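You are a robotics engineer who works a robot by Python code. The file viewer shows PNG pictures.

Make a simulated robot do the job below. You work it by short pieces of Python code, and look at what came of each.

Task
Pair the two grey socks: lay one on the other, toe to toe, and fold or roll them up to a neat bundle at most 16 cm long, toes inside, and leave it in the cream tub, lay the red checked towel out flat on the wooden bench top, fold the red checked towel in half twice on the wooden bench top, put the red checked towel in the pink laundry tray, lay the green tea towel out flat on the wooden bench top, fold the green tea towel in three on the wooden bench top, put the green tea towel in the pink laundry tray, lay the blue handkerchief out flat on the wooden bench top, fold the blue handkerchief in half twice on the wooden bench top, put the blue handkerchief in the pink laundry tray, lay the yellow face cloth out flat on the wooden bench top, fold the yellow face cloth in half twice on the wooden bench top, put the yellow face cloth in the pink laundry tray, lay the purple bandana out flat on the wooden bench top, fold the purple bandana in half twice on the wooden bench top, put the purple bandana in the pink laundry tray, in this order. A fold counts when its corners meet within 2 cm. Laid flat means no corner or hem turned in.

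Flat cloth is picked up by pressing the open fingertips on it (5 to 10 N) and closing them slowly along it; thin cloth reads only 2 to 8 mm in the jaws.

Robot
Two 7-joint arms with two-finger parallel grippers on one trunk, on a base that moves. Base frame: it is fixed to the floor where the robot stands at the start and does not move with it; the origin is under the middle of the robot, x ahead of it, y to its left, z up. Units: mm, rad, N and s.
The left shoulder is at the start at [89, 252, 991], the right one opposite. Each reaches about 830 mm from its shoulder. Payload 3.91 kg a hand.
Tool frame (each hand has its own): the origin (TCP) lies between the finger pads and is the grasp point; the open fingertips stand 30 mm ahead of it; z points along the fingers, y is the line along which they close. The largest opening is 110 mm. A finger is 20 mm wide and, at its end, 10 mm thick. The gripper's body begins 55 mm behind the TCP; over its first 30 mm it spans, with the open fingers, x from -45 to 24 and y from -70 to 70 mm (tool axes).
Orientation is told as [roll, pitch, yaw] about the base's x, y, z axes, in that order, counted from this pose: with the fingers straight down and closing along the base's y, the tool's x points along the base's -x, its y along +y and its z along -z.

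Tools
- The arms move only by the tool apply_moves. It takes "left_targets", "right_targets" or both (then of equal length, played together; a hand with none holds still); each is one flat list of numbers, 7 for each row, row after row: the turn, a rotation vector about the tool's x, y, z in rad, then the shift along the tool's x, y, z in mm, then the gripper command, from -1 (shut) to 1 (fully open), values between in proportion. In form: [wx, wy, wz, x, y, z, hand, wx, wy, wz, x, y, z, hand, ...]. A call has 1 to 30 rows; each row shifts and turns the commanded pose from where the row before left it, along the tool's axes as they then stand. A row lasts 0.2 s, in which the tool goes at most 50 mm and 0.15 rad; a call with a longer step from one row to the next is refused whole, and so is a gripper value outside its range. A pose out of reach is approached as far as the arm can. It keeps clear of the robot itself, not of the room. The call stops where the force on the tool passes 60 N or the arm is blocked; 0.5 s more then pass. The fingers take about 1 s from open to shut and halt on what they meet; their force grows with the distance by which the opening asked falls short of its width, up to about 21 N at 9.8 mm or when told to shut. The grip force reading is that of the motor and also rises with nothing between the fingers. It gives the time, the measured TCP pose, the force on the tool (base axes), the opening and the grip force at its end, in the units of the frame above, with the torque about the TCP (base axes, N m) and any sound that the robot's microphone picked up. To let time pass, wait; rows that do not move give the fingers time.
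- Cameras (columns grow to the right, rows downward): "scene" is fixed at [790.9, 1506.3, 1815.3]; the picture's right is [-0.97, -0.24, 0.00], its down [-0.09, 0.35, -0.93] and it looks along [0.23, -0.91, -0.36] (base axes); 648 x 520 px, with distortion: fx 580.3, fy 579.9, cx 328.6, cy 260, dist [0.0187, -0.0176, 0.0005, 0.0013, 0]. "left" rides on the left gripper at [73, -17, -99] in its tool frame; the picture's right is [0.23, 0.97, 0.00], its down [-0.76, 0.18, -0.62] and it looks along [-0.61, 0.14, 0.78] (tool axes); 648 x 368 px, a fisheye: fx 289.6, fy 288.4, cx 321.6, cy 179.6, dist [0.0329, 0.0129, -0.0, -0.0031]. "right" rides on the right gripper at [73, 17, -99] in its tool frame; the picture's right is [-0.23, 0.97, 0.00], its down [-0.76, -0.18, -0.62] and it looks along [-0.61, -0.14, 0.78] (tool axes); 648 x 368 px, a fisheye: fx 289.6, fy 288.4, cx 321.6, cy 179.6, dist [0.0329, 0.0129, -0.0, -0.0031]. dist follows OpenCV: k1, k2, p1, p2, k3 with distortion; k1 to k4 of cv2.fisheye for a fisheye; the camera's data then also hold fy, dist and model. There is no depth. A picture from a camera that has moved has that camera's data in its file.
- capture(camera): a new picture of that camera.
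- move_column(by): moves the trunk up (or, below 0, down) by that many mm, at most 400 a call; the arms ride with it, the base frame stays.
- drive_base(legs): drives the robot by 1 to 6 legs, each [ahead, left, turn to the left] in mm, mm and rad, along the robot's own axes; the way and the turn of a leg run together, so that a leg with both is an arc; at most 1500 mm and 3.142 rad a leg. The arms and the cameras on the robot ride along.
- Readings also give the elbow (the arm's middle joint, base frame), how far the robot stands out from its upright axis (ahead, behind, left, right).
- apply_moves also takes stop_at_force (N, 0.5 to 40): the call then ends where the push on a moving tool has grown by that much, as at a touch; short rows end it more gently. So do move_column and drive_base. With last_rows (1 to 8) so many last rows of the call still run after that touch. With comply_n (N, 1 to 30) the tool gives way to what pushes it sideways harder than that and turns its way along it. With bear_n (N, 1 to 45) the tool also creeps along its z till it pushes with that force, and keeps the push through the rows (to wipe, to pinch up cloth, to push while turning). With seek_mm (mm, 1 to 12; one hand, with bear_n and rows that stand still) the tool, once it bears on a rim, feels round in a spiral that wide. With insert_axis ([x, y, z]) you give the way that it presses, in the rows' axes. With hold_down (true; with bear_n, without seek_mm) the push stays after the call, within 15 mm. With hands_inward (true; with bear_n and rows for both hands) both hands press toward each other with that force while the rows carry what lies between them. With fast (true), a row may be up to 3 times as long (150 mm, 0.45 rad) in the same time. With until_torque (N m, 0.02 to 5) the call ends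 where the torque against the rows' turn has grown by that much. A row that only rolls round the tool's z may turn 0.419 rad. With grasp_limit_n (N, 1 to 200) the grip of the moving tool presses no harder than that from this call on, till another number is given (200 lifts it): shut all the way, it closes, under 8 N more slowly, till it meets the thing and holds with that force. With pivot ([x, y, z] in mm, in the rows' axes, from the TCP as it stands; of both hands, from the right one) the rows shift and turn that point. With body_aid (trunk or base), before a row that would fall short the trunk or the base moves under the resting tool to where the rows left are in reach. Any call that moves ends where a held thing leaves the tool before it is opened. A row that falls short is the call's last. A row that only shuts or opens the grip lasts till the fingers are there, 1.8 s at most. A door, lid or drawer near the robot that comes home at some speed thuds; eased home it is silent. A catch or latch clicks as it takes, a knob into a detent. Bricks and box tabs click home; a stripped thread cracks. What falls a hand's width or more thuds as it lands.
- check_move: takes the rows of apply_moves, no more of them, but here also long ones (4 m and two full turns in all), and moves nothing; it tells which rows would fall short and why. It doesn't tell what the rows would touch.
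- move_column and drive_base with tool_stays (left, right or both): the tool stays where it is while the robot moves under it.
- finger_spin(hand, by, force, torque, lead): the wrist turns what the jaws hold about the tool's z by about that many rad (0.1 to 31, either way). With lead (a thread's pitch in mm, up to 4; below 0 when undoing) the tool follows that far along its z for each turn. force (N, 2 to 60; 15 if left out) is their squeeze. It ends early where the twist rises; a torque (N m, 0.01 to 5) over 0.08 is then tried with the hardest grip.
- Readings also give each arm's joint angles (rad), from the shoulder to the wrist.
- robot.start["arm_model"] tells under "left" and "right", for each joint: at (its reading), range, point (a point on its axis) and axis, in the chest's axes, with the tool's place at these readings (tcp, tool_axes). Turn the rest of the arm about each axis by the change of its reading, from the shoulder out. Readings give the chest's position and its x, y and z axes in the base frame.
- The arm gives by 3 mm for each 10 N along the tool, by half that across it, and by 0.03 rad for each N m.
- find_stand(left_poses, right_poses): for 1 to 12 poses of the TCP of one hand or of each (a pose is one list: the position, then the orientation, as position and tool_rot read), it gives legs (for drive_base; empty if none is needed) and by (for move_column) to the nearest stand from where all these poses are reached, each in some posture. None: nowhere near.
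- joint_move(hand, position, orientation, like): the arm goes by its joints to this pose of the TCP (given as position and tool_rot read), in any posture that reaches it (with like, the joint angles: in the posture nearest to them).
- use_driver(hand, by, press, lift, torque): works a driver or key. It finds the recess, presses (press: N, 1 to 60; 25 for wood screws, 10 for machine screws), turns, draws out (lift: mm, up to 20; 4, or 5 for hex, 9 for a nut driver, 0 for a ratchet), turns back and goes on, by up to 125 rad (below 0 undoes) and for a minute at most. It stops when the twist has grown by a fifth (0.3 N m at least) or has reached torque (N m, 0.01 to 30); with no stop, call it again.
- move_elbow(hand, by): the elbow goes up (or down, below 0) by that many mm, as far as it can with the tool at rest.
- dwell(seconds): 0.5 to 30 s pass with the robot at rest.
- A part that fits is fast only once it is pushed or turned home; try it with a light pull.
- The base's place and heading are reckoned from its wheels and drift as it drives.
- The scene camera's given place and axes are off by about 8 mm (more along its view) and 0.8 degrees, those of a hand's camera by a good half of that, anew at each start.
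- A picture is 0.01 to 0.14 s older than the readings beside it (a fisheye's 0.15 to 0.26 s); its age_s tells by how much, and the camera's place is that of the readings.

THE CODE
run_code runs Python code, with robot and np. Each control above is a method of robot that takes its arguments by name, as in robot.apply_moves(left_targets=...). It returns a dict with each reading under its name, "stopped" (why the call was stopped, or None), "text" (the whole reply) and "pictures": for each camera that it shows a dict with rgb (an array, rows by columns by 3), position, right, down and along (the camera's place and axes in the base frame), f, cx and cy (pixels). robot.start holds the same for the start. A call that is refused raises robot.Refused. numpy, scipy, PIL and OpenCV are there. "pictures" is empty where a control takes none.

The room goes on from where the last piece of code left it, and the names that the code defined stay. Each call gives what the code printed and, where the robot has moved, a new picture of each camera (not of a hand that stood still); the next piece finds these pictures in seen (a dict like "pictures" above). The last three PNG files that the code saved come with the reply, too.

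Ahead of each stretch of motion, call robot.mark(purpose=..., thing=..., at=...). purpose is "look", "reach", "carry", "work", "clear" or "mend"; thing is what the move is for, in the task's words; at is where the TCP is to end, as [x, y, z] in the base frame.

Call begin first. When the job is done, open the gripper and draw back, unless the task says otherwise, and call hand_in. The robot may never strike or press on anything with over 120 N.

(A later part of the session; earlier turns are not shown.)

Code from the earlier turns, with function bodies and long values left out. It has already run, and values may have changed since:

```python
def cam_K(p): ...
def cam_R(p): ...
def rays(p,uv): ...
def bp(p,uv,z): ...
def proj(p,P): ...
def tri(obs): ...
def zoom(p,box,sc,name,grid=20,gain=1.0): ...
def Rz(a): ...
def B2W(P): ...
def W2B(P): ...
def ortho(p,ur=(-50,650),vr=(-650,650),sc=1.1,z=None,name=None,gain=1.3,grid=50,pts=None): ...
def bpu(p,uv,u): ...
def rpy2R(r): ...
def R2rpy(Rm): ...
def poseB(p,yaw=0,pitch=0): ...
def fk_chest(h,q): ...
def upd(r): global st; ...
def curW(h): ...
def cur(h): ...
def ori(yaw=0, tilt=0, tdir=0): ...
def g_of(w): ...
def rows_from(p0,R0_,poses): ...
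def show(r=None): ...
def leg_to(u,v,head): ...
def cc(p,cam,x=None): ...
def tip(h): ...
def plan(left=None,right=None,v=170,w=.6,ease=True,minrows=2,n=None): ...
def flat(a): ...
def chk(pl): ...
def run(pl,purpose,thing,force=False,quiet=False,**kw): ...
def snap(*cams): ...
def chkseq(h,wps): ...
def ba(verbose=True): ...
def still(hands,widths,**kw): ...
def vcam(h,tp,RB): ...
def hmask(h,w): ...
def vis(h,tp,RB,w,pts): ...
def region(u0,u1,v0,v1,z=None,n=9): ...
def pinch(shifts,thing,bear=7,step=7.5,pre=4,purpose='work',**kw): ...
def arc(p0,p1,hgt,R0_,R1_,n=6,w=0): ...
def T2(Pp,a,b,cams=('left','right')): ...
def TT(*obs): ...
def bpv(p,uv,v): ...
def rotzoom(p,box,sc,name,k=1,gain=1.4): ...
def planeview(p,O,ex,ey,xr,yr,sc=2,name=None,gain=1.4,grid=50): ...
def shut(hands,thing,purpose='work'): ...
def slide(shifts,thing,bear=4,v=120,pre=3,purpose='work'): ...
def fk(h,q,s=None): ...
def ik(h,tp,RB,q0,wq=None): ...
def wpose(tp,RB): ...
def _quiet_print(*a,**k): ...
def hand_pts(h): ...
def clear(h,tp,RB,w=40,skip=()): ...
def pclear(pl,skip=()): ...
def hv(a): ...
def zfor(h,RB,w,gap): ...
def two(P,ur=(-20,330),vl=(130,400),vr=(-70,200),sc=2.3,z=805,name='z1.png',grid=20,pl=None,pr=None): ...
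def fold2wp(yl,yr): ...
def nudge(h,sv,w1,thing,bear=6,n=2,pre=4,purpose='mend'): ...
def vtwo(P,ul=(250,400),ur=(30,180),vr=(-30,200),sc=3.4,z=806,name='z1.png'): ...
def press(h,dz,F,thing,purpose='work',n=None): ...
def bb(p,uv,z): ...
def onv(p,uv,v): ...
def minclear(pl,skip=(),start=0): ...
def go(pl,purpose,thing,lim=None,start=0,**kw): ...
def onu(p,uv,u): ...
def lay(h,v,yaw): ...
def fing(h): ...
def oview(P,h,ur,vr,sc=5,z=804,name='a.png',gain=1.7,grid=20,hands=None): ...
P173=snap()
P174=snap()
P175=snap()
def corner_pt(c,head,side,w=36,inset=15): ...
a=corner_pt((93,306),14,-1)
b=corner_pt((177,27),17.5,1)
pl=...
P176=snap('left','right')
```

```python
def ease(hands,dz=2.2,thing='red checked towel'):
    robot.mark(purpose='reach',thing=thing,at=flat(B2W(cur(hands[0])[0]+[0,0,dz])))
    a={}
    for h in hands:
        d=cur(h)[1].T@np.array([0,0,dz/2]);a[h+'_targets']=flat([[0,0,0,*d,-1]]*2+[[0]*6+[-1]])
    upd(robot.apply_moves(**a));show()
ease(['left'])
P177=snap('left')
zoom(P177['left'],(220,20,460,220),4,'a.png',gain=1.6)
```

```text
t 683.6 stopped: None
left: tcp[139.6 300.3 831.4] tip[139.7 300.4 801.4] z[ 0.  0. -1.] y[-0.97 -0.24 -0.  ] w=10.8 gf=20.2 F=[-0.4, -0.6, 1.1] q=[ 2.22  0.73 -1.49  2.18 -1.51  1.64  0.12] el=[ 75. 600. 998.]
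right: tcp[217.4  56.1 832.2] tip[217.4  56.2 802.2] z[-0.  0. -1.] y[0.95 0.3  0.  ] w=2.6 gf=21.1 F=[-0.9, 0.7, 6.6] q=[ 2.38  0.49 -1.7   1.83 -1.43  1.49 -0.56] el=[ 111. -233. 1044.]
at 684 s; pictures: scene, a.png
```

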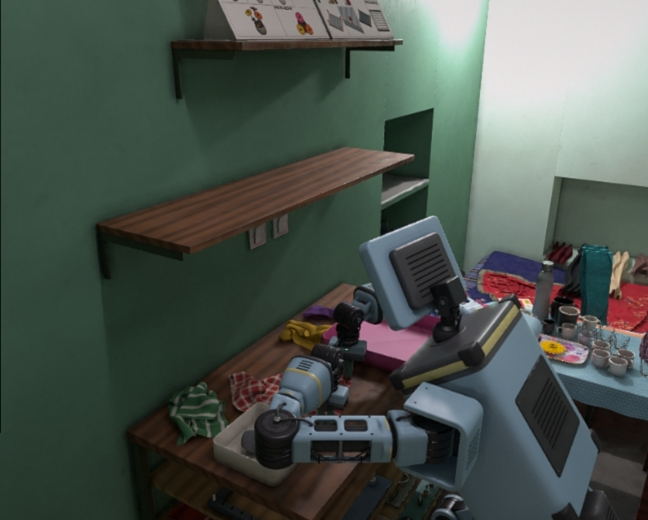

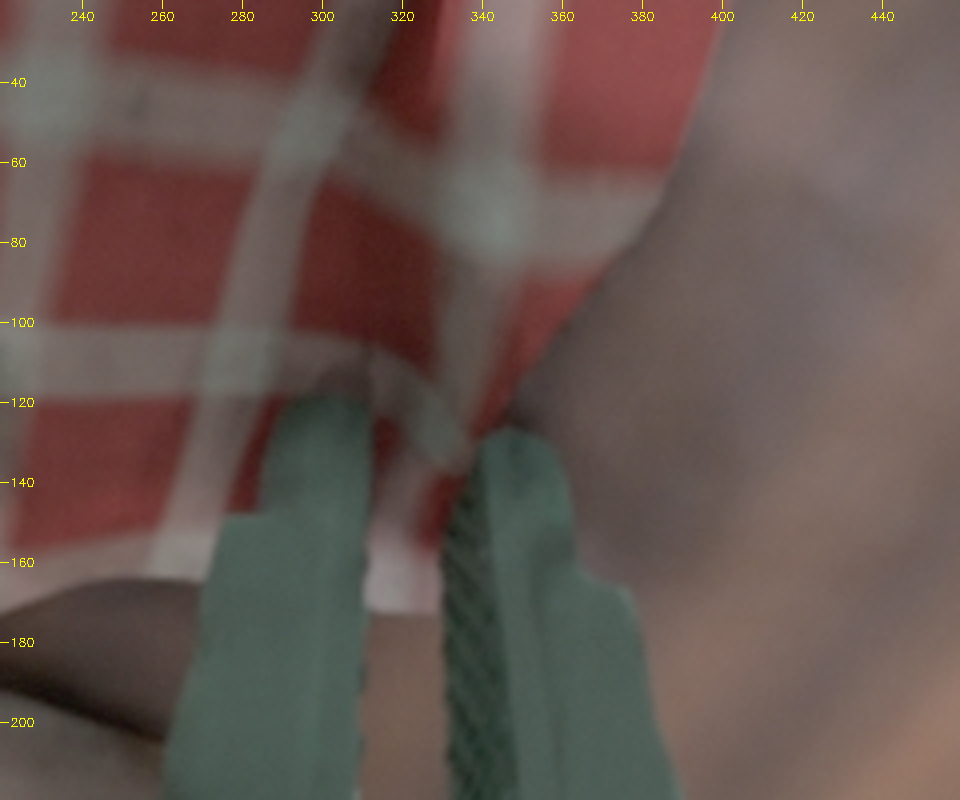

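```python
pl=plan(left=[((143,300,815),None,None),((175,300,880),ori(98,6,0),None)],right=[((217,56,816),None,None),((215,50,880),ori(-82,6,0),None)],v=110,w=.5)
go(pl,'work','red checked towel')
```

```text
{'l.reach': 371, 'l.ftip': 5.9, 'l.tub': 23, 'r.reach': 437, 'r.ftip': 6.9, 'r.trayL': 50}
rows 6
t 685.5 stopped: None
left: tcp[173.9 299.5 910.2] tip[177.1 299.4 880.4] z[ 0.1  -0.   -0.99] y[-0.98 -0.14 -0.1 ] w=2.9 gf=3.6 F=[0.0, 0.3, 0.5] q=[ 2.34  0.7  -1.38  2.08 -1.44  1.74 -0.04] el=[  77.  594. 1033.]
right: tcp[211.8  48.5 907.1] tip[215.   48.4 877.3] z[ 0.11 -0.   -0.99] y[0.98 0.15 0.11] w=2.6 gf=20.6 F=[-0.9, -0.6, 0.1] q=[ 2.51  0.53 -1.62  1.89 -1.39  1.56 -0.36] el=[  99. -243. 1082.]
at 686 s; pictures: scene, right, left
```

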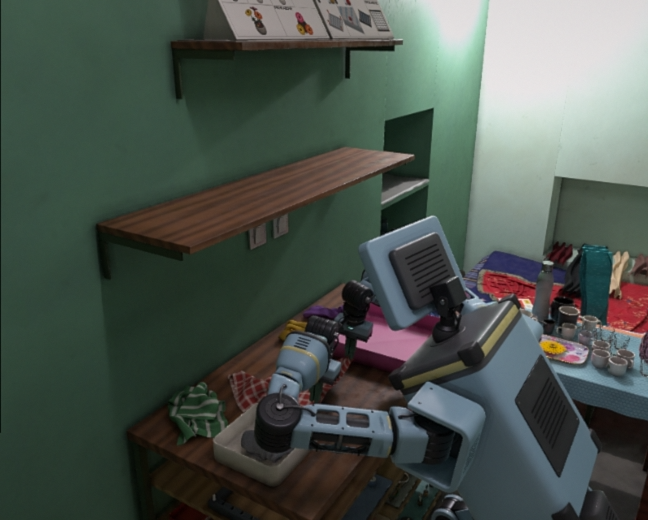

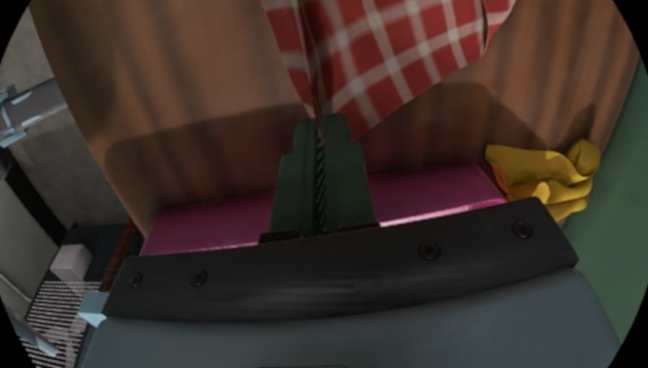

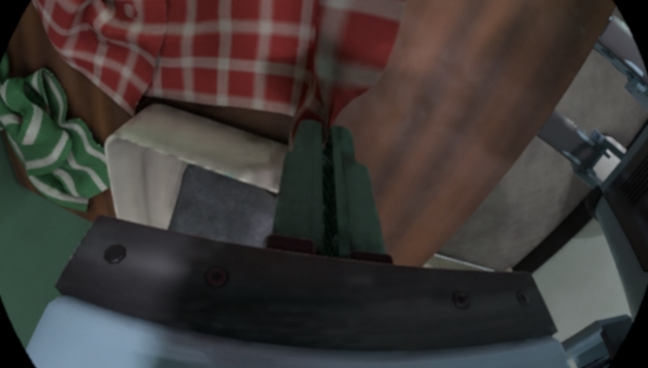

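```python
def both(pts,vl,vr,yl=90,yr=-90,w=None):
    return dict(left=[((u,vl,z),ori(yl,t,0),w) for u,z,t in pts],right=[((u,vr,z),ori(yr,t,0),w) for u,z,t in pts])
for top in [(345,1305,88),(335,1305,85),(325,1300,85)]:
    pl=plan(**both([(230,1000,25),(290,1160,55),top],302,46),v=190,w=.55)
    print(top,minclear(pl),chk(pl))
```

```text
(345, 1305, 88) {('left', 'reach'): 460, ('left', 'shelf'): 46, ('left', 'tub'): 44, ('right', 'reach'): 473, ('right', 'shelf'): 46} every row is in reach
(335, 1305, 85) {('left', 'reach'): 462, ('left', 'shelf'): 47, ('left', 'tub'): 44, ('right', 'reach'): 475, ('right', 'shelf'): 47} every row is in reach
(325, 1300, 85) {('left', 'reach'): 452, ('left', 'shelf'): 53, ('left', 'tub'): 44, ('right', 'reach'): 465, ('right', 'shelf'): 53} every row is in reach
at 686 s; pictures: scene
```

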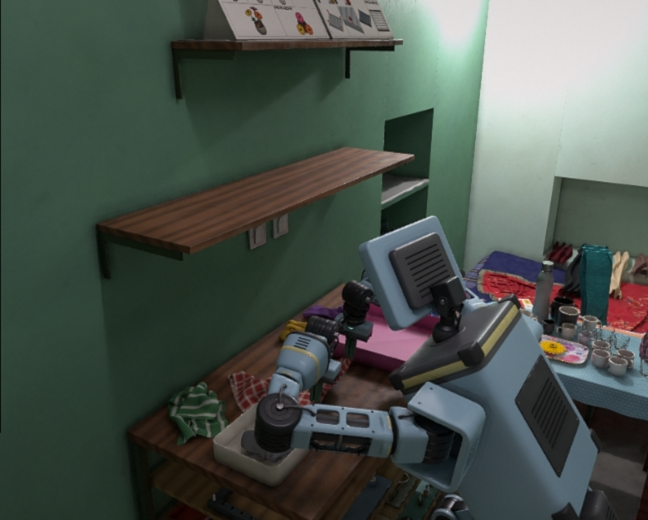

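```python
pl=plan(**both([(230,1000,25),(290,1160,55),(345,1305,88)],302,46),v=190,w=.55)
go(pl,'work','red checked towel')
P178=snap()
zoom(P178['scene'],(220,200,400,430),4.4,'a.png',gain=1.4)
```

```text
{'l.reach': 460, 'l.shelf': 46, 'l.tub': 44, 'r.reach': 473, 'r.shelf': 46}
rows 15
t 688.9 stopped: None
left: tcp[ 316.4  302.2 1302.7] tip[ 346.4  302.2 1301.6] z[ 1.    0.   -0.04] y[-0.04  0.   -1.  ] w=2.9 gf=3.0 F=[0.3, -0.2, 0.4] q=[ 2.7   0.56 -1.19  1.73 -2.43  1.46 -0.53] el=[  62.  554. 1145.]
right: tcp[ 312.8   47.4 1306.3] tip[ 342.8   47.1 1305.3] z[ 1.   -0.01 -0.03] y[0.03 0.   1.  ] w=2.6 gf=20.7 F=[0.2, 1.1, -0.7] q=[ 2.74  0.43 -1.23  1.68 -2.47  1.51 -0.46] el=[  74. -216. 1160.]
at 689 s; pictures: scene, right, left, a.png
```

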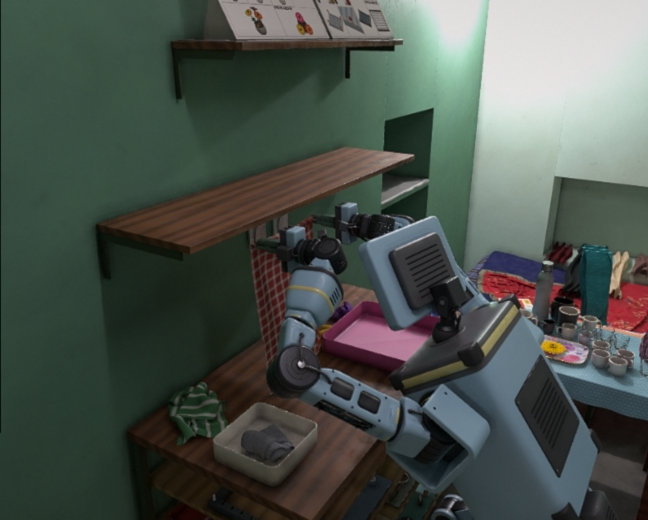

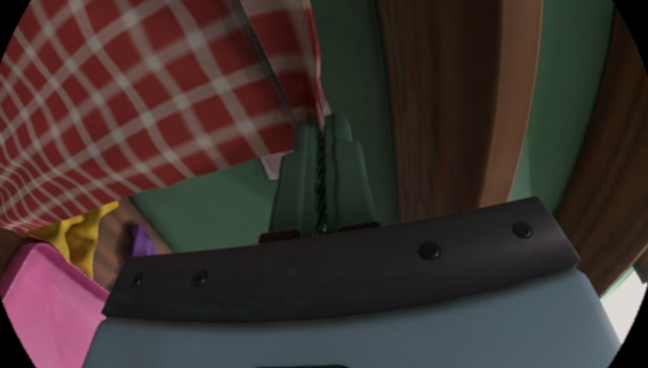

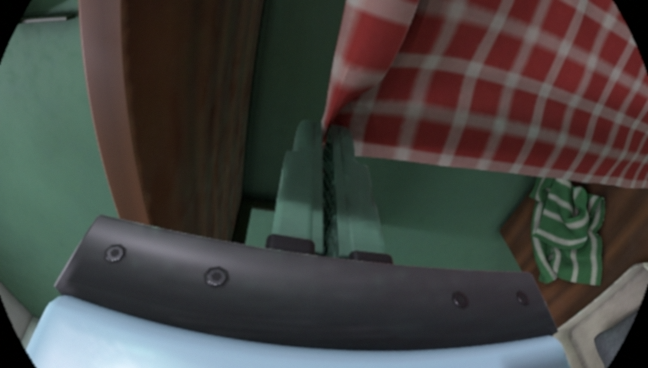

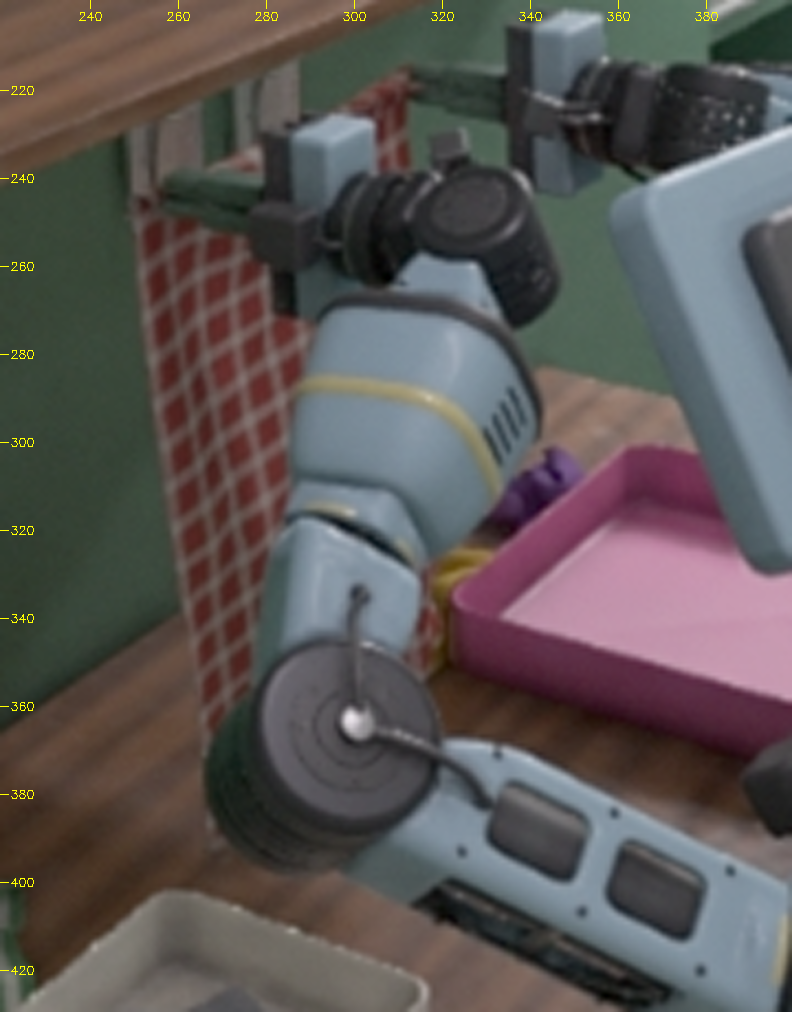

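```python
S=cc(P178['scene'],'scene')
for uv in [(268,393),(316,354),(319,345),(250,245),(312,214),(262,340)]:
    print(uv,onu(S,uv,355).round(),onu(S,uv,370).round(),onv(S,uv,315).round(),onv(S,uv,28).round())
zoom(P178['scene'],(250,310,340,410),9,'a.png',gain=1.5)
```

```text
(268, 393) [355. 284. 833.] [370. 265. 816.] [330. 315. 860.] [559.  28. 611.]
(316, 354) [355.  24. 833.] [370.   1. 816.] [ 167.  315. 1038.] [353.  28. 835.]
(319, 345) [355.   7. 857.] [370. -17. 841.] [ 158.  315. 1067.] [341.  28. 872.]
(250, 245) [ 355.  333. 1308.] [ 370.  315. 1299.] [ 369.  315. 1299.] [ 608.   28. 1165.]
(312, 214) [ 355.   43. 1315.] [ 370.   20. 1307.] [ 176.  315. 1414.] [ 364.   28. 1310.]
(262, 340) [ 355.  301. 1016.] [ 370.  282. 1003.] [ 343.  315. 1027.] [575.  28. 821.]
at 689 s; pictures: a.png
```

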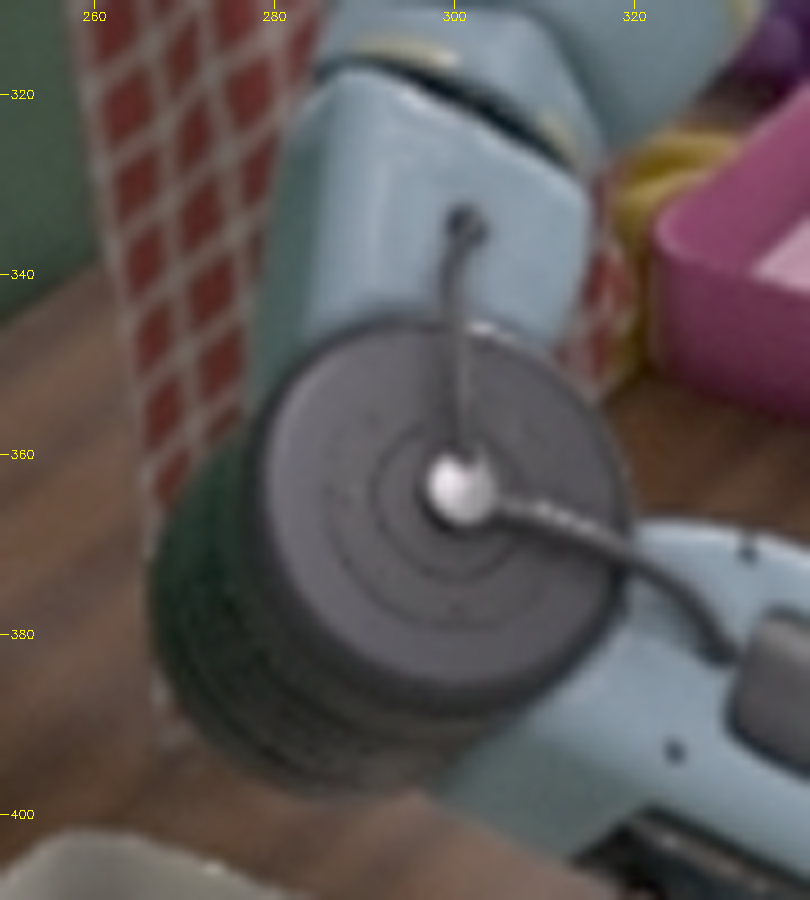

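```python
pl=plan(**both([(378,1298,86),(362,1268,80),(290,1207,55),(200,1120,28),(125,1040,8),(108,1012,2)],302,46),v=170,w=.55)
print(chk(pl))
go(pl,'work','red checked towel')
P179=snap()
ortho(cc(P179['left'],'left'),(50,480),(150,400),2.4,z=802,name='a.png',gain=1.7);
ortho(cc(P179['right'],'right'),(50,480),(-30,220),2.4,z=802,name='b.png',gain=1.7);
ortho(cc(P179['scene'],'scene'),(0,480),(-50,420),2,name='c.png',gain=1.5);
```

```text
every row is in reach
{'l.reach': 484, 'l.shelf': 13, 'r.reach': 496, 'r.shelf': 13}
Traceback (most recent call last):
  File "code279", line 3, in <module>
    go(pl,'work','red checked towel')
    ~~^^^^^^^^^^^^^^^^^^^^^^^^^^^^^^^
  File "code257", line 14, in go
    if bad: raise RuntimeError(f'too close {bad}')
            ^^^^^^^^^^^^^^^^^^^^^^^^^^^^^^^^^^^^^^
RuntimeError: too close [(('left', 'shelf'), 13), (('right', 'shelf'), 13)]
at 692 s; pictures: scene
```

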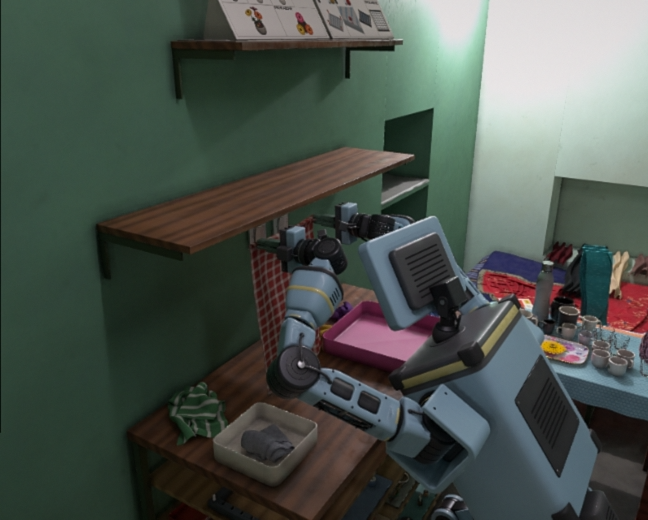

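```python
pl=plan(**both([(361,1296,90),(346,1267,84),(275,1207,55),(186,1120,27),(112,1040,6),(96,1012,0)],302,46),v=170,w=.55)
print(chk(pl))
go(pl,'work','red checked towel')
P179=snap()
ortho(cc(P179['left'],'left'),(50,480),(150,400),2.4,z=802,name='a.png',gain=1.7);
ortho(cc(P179['right'],'right'),(50,480),(-30,220),2.4,z=802,name='b.png',gain=1.7);
ortho(cc(P179['scene'],'scene'),(0,480),(-50,420),2,name='c.png',gain=1.5);
```

```text
left hand would fall short: row 8, 9, 10 (row 8: the arm would meet the robot's body; short by 19.0 mm and 0.087 rad; another posture of the arm reaches the last pose; with body_aid the robot looks for a place from which the rows are in reach)
{'l.reach': 462, 'l.shelf': 38, 'r.reach': 475, 'r.shelf': 38}
CHECK: left hand would fall short: row 8, 9, 10 (row 8: the arm would meet the robot's body; short by 19.0 mm and 0.087 rad; another posture of the arm reaches the last pose; with body_aid the robot looks for a place from which the rows are in reach)
Traceback (most recent call last):
  File "code280", line 3, in <module>
    go(pl,'work','red checked towel')
    ~~^^^^^^^^^^^^^^^^^^^^^^^^^^^^^^^
  File "code257", line 15, in go
    return run(pl,purpose,thing,**kw)
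  File "code15", line 45, in run
    if not force: raise RuntimeError('not in reach')
                  ^^^^^^^^^^^^^^^^^^^^^^^^^^^^^^^^^^
RuntimeError: not in reach
at 692 s; pictures: scene
```

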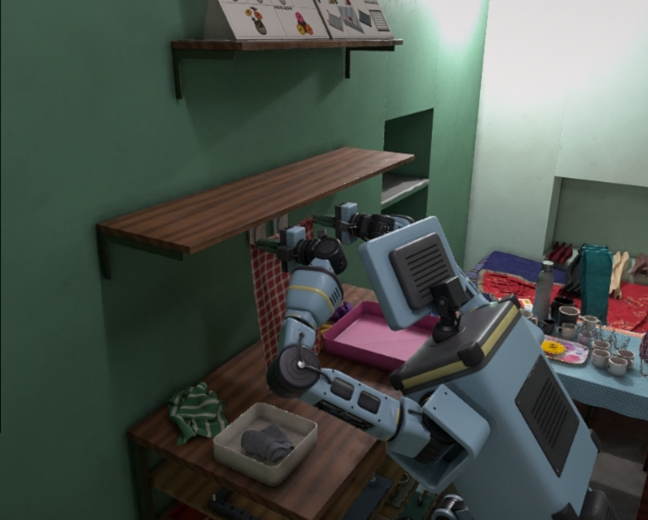

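```python
for pts in ([(363,1296,90),(348,1267,82),(277,1207,47),(188,1120,19),(114,1040,2),(98,1012,-2)],
            [(363,1296,90),(348,1267,82),(277,1207,43),(188,1120,14),(114,1040,-2),(98,1012,-5)]):
    pl=plan(**both(pts,302,46),v=170,w=.55);t=chk(pl);o=minclear(pl);print(t,o)
    if t.strip()=='every row is in reach' and o.get(('left','shelf'),99)>=25: break
go(pl,'work','red checked towel')
P179=snap()
ortho(cc(P179['left'],'left'),(50,480),(150,400),2.4,z=802,name='a.png',gain=1.7);
ortho(cc(P179['right'],'right'),(50,480),(-30,220),2.4,z=802,name='b.png',gain=1.7);
ortho(cc(P179['scene'],'scene'),(0,480),(-50,420),2,name='c.png',gain=1.5);
```

```text
every row is in reach {('left', 'reach'): 487, ('left', 'shelf'): 33, ('right', 'reach'): 500, ('right', 'shelf'): 33}
{'l.reach': 487, 'l.shelf': 33, 'r.reach': 500, 'r.shelf': 33}
rows 18
t 695.9 stopped: None
left: tcp[  98.3  302.4 1044.4] tip[  97.4  302.5 1014.4] z[-0.03  0.   -1.  ] y[-1.   -0.    0.03] w=2.8 gf=2.9 F=[0.2, 0.7, 0.5] q=[ 2.61  0.65 -1.23  2.   -0.97  1.93 -0.05] el=[  62.  582. 1111.]
right: tcp[ 100.    44.5 1040.7] tip[  99.1   44.5 1010.7] z[-0.03  0.   -1.  ] y[ 1.    0.01 -0.03] w=2.6 gf=20.9 F=[0.5, -0.6, 0.9] q=[ 2.58  0.51 -1.22  1.96 -1.    1.91  0.04] el=[  87. -242. 1114.]
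at 696 s; pictures: scene, right, left, a.png, b.png, c.png
```

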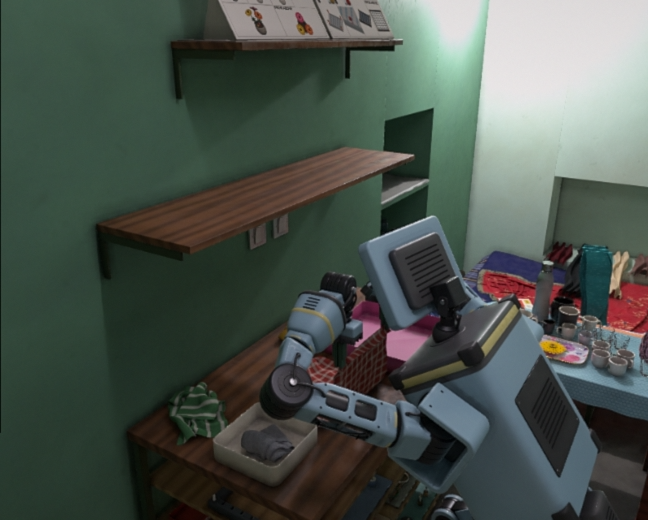

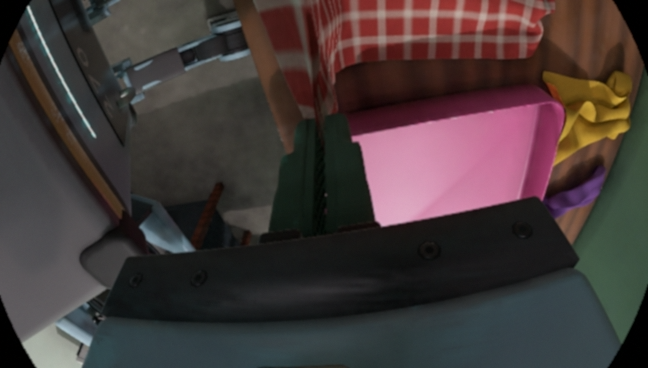

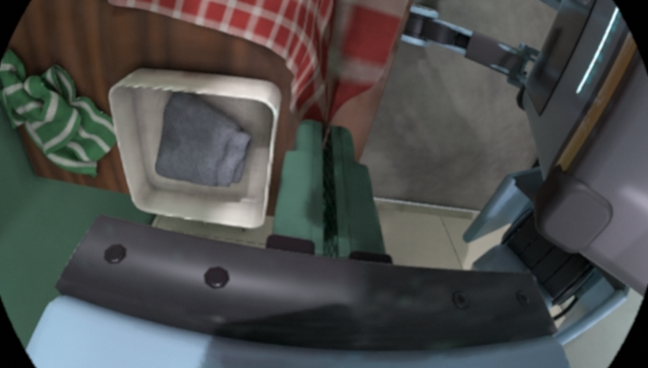

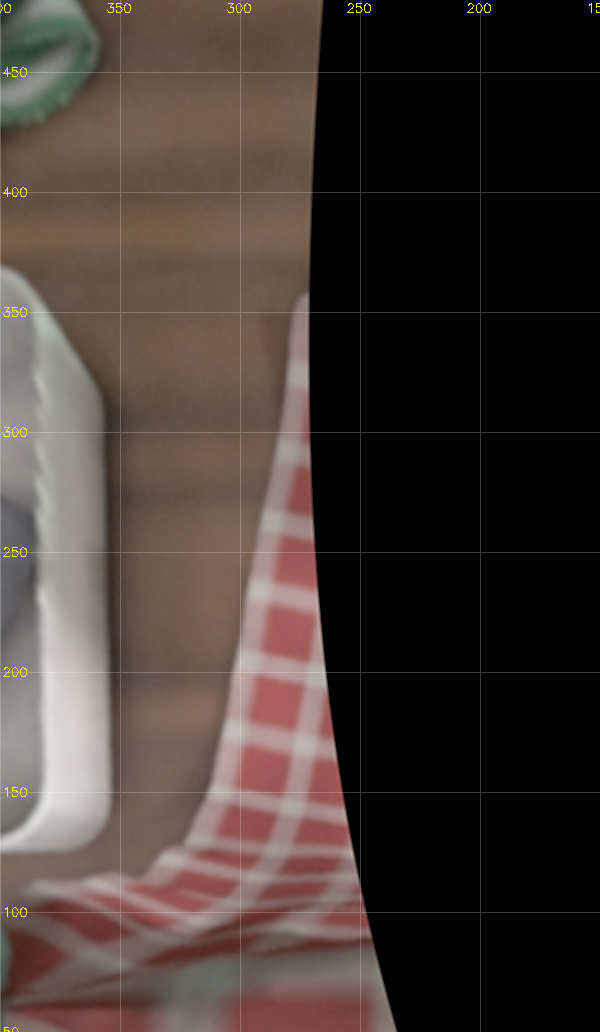

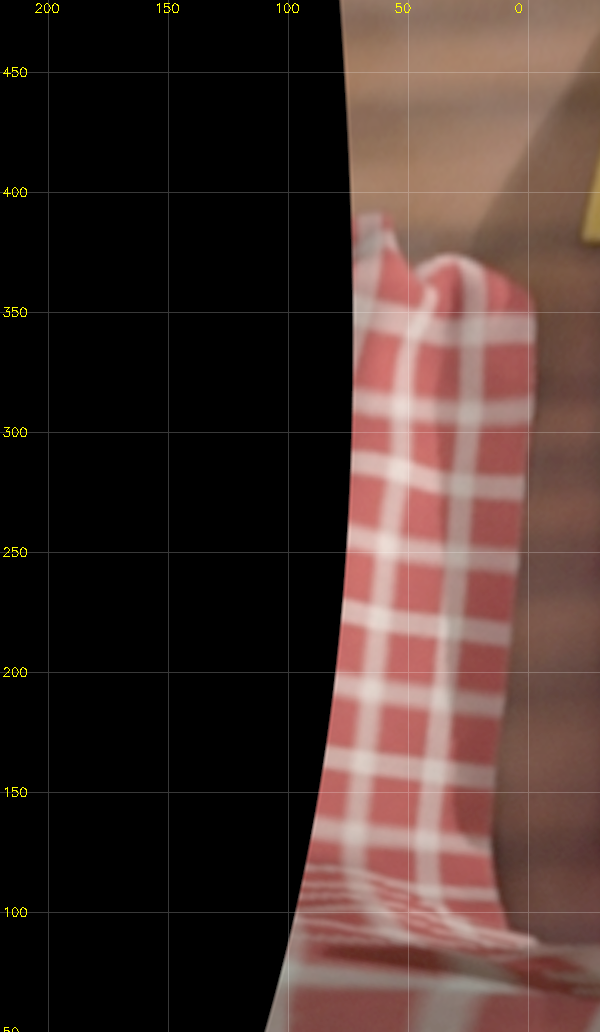

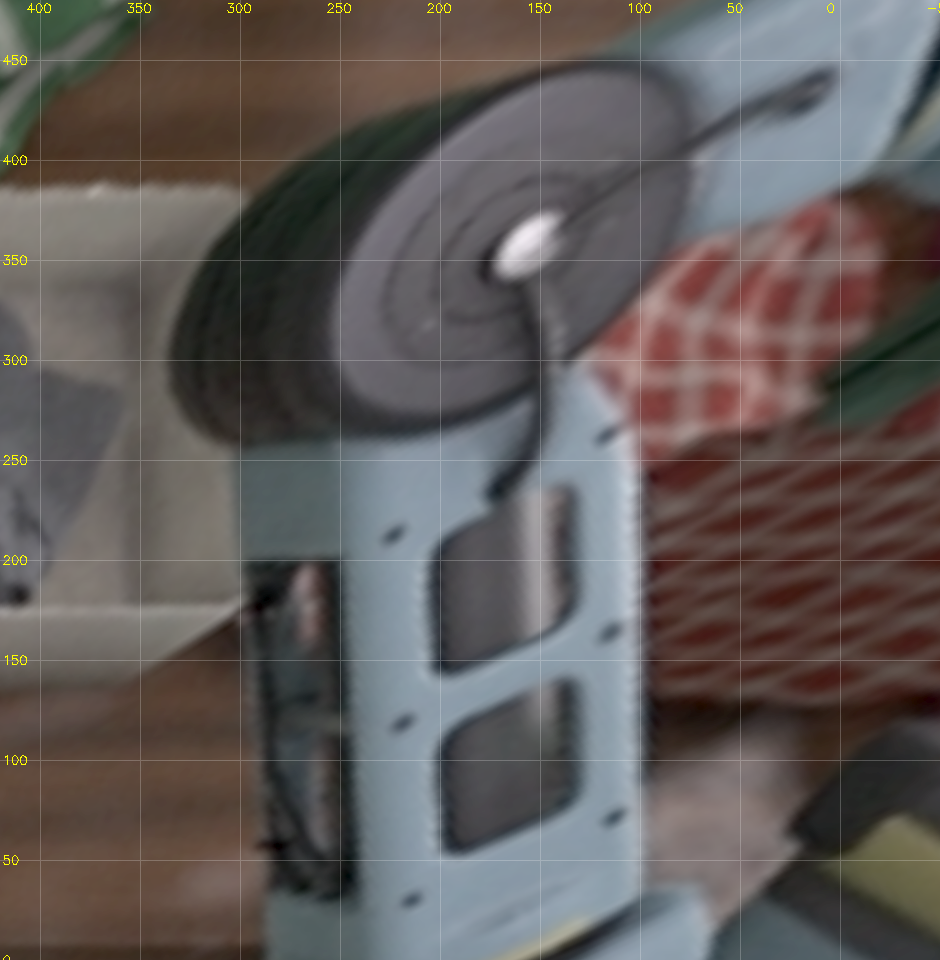

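```python
pl=plan(left=[((140,295,985),ori(88,-4,0),None),((225,280,905),ori(85,-12,0),None)],right=[((142,39,985),ori(-92,-4,0),None),((232,24,905),ori(-94,-12,0),None)],v=130,w=.5)
go(pl,'work','red checked towel')
P180=snap()
ortho(cc(P180['left'],'left'),(150,450),(180,360),3.3,z=802,name='a.png',gain=1.7);
ortho(cc(P180['right'],'right'),(150,450),(-40,140),3.3,z=802,name='b.png',gain=1.7);
zoom(P180['scene'],(270,330,360,410),9,'c.png',gain=1.5)
```

```text
{'l.reach': 492, 'r.reach': 500}
rows 9
t 699.0 stopped: None
left: tcp[231.4 277.8 931.4] tip[225.2 277.8 902.1] z[-0.21  0.   -0.98] y[-0.97  0.09  0.21] w=2.8 gf=3.0 F=[-0.1, -0.7, -0.5] q=[ 2.48  0.49 -1.6   1.57 -1.13  1.78 -0.55] el=[ 101.  531. 1077.]
right: tcp[237.3  24.2 934.3] tip[231.   24.2 905. ] z[-0.21 -0.   -0.98] y[ 0.98 -0.08 -0.21] w=2.6 gf=20.7 F=[0.3, 0.1, 0.7] q=[ 2.49  0.48 -1.61  1.54 -1.13  1.78 -0.39] el=[ 108. -227. 1081.]
at 699 s; pictures: scene, right, left, a.png, b.png, c.png
```

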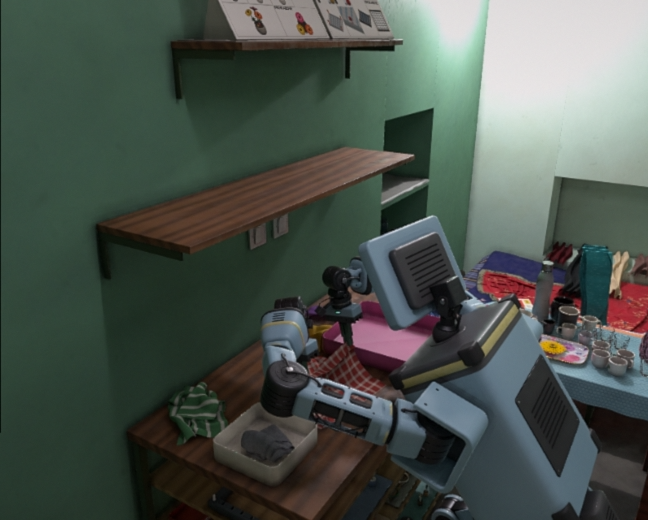

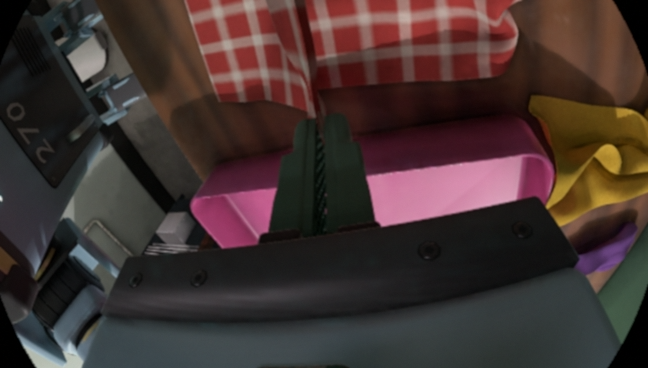

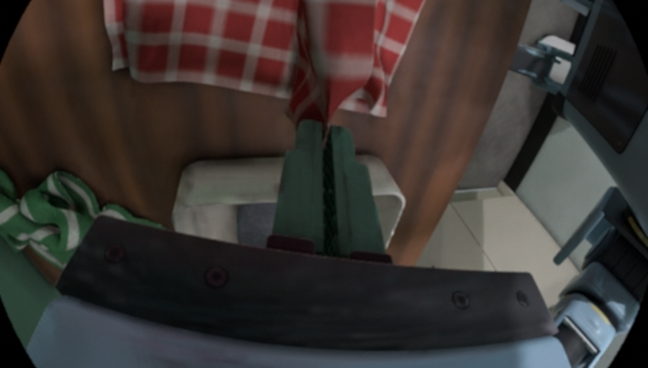

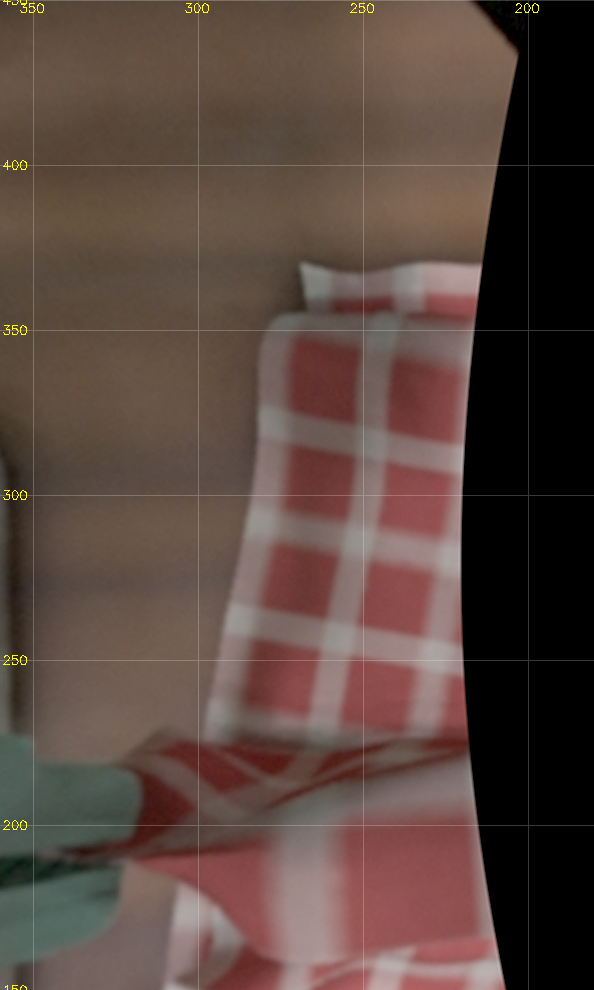

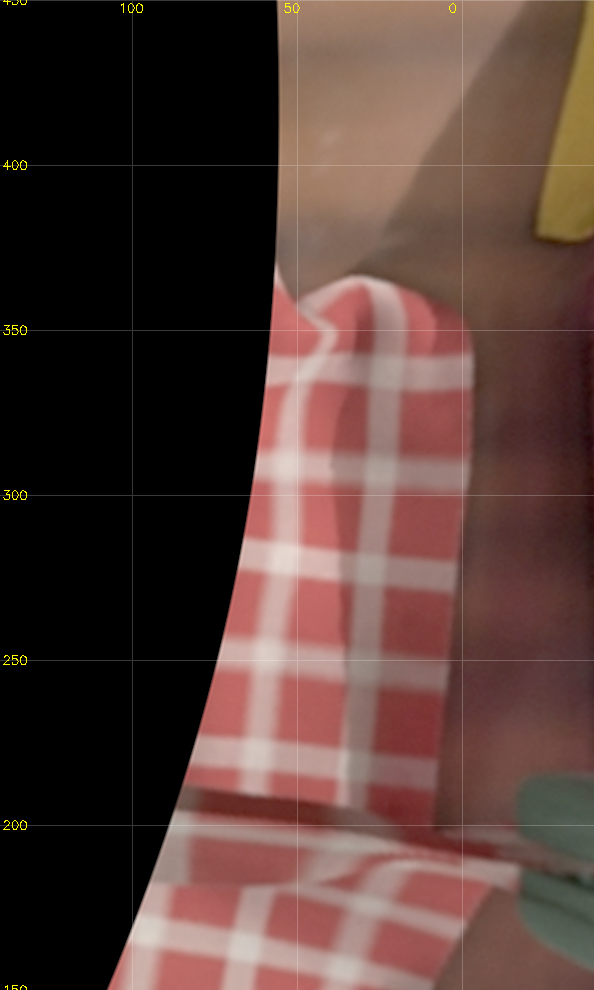

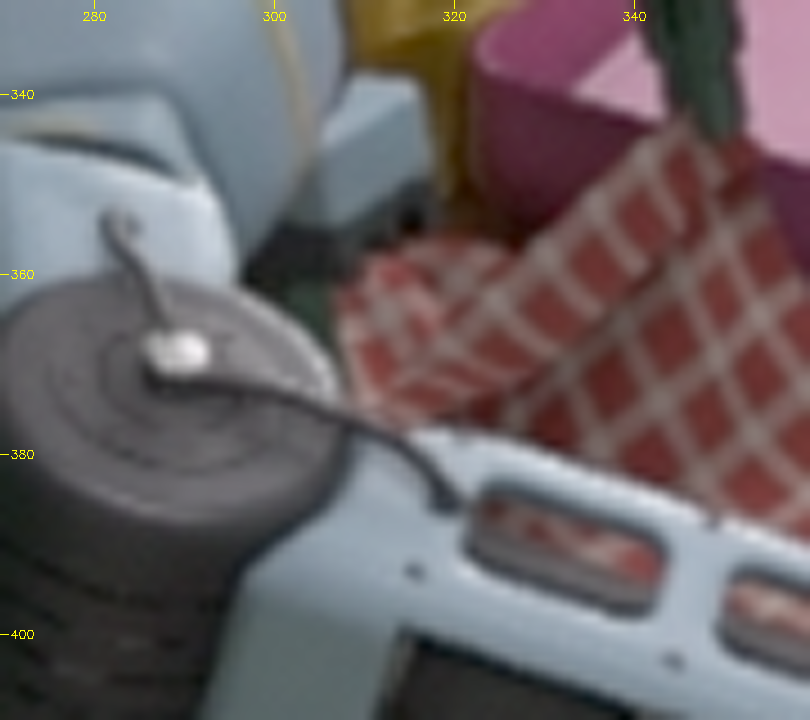

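```python
pl=plan(left=[((290,266,852),ori(84,-19,0),None),((331,260,815),ori(84,-23,0),None)],right=[((285,16,852),ori(-94,-19,0),None),((320,11,815),ori(-94,-23,0),None)],v=110,w=.5)
go(pl,'work','red checked towel')
P181=snap()
ortho(cc(P181['left'],'left'),(50,430),(180,360),2.7,z=804,name='a.png',gain=1.7);
ortho(cc(P181['right'],'right'),(50,430),(-40,140),2.7,z=804,name='b.png',gain=1.7);
```

```text
{'l.reach': 622, 'l.ftip': 9.7, 'l.tub': 54, 'r.reach': 606, 'r.ftip': 9.8, 'r.trayL': 19, 'r.trayF': 18}
rows 8
t 701.4 stopped: None
left: tcp[342.5 260.1 843.9] tip[330.6 260.  816.4] z[-0.4  -0.   -0.92] y[-0.91  0.11  0.39] w=2.8 gf=2.6 F=[0.8, 0.0, -0.2] q=[ 2.28  0.07 -1.68  0.63 -1.22  1.92 -1.09] el=[ 140.  398. 1013.]
right: tcp[331.3  11.  842.8] tip[319.5  11.1 815.2] z[-0.39  0.   -0.92] y[ 0.92 -0.07 -0.39] w=2.6 gf=21.2 F=[0.2, 0.2, -0.8] q=[ 2.29  0.22 -1.68  0.83 -1.2   1.89 -0.84] el=[ 140. -143. 1015.]
at 702 s; pictures: scene, right, left, a.png, b.png
```

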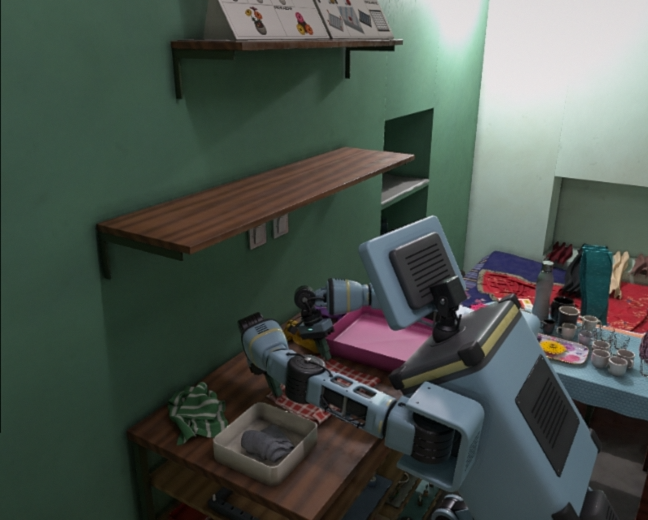

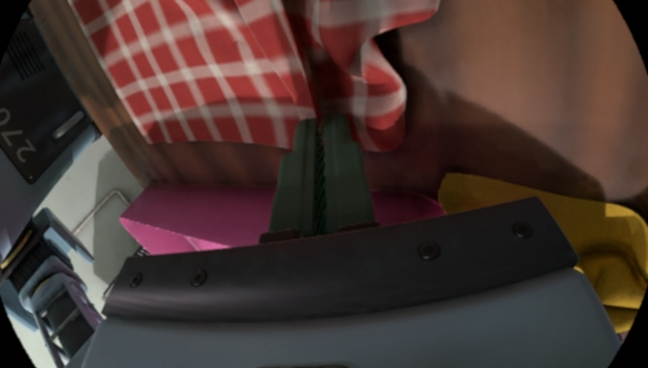

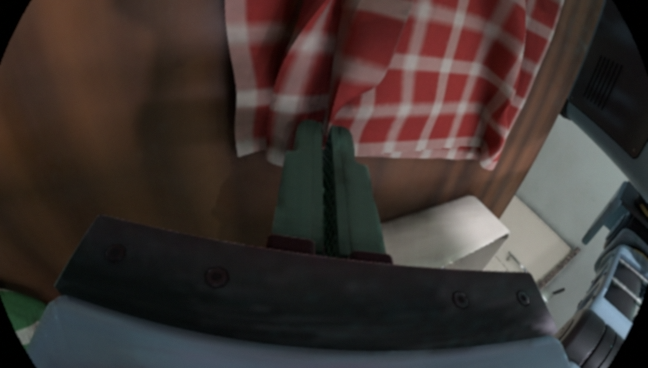

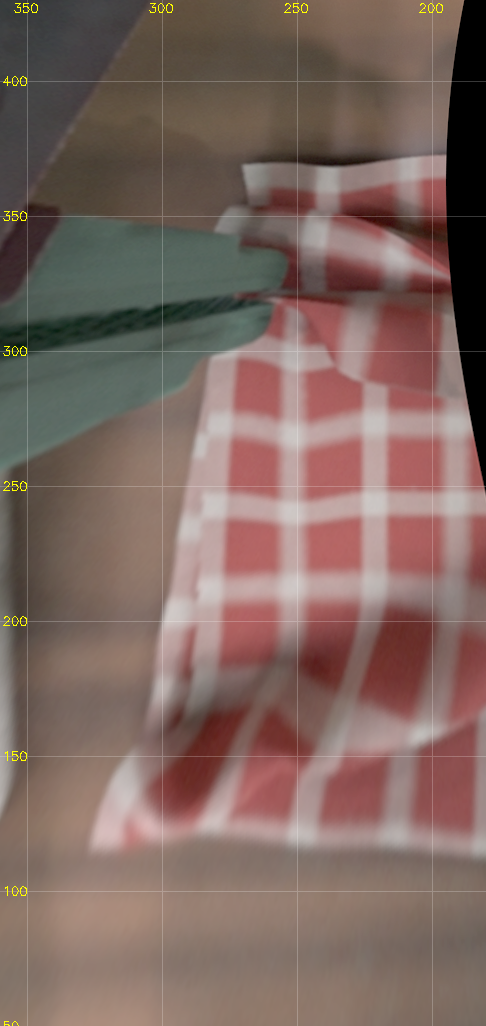

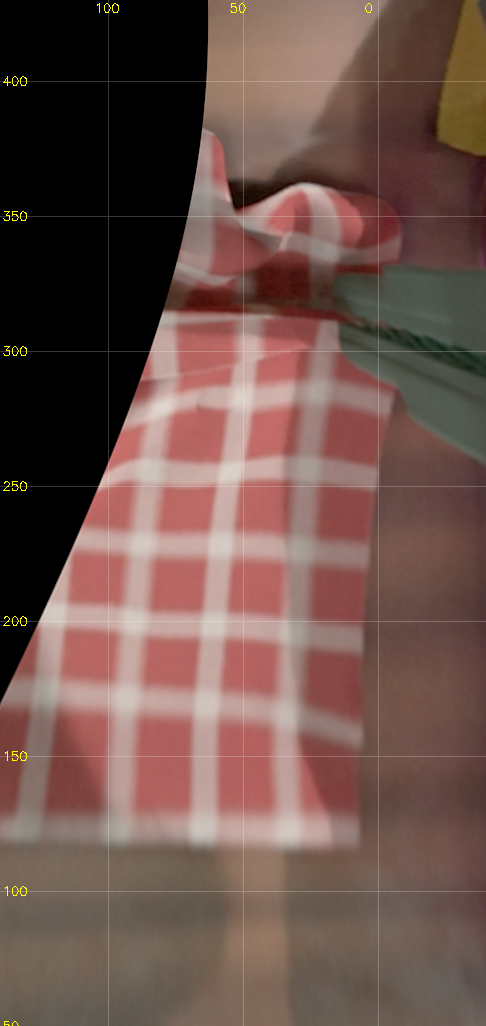

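```python
pl=plan(left=[((333,260,811),None,None),((331,260,813),None,24),((332,258,850),ori(84,-15,0),26),((325,250,872),ori(84,-8,0),14)],right=[((321,11,812),None,None),((319,11,814),None,24),((320,13,850),ori(-94,-15,0),26),((315,20,872),ori(-94,-8,0),14)],v=70,w=.5)
go(pl,'clear','red checked towel')
P182=snap()
ortho(cc(P182['left'],'left'),(50,430),(170,350),2.7,z=804,name='a.png',gain=1.7);
ortho(cc(P182['right'],'right'),(50,430),(-40,140),2.7,z=804,name='b.png',gain=1.7);
zoom(P182['scene'],(260,330,390,440),7,'c.png',gain=1.5)
```

```text
{'l.bench': 59, 'l.tub': 52, 'l.reach': 625, 'l.ftip': 3.8, 'r.reach': 607, 'r.ftip': 5.0, 'r.trayL': 17, 'r.trayF': 15}
rows 8
t 704.0 stopped: None
left: tcp[328.3 251.9 901.5] tip[324.3 251.9 871.8] z[-0.13 -0.   -0.99] y[-0.99  0.1   0.13] w=14.1 gf=0.1 F=[-0.3, 0.2, 0.5] q=[ 2.42  0.26 -1.66  1.11 -1.26  1.73 -0.82] el=[ 127.  462. 1062.]
right: tcp[320.8  20.5 899.6] tip[316.6  20.5 869.9] z[-0.14 -0.   -0.99] y[ 0.99 -0.07 -0.14] w=13.6 gf=0.2 F=[0.8, -0.5, 0.6] q=[ 2.43  0.36 -1.66  1.21 -1.26  1.73 -0.63] el=[ 124. -192. 1063.]
at 704 s; pictures: scene, right, left, a.png, b.png, c.png
```

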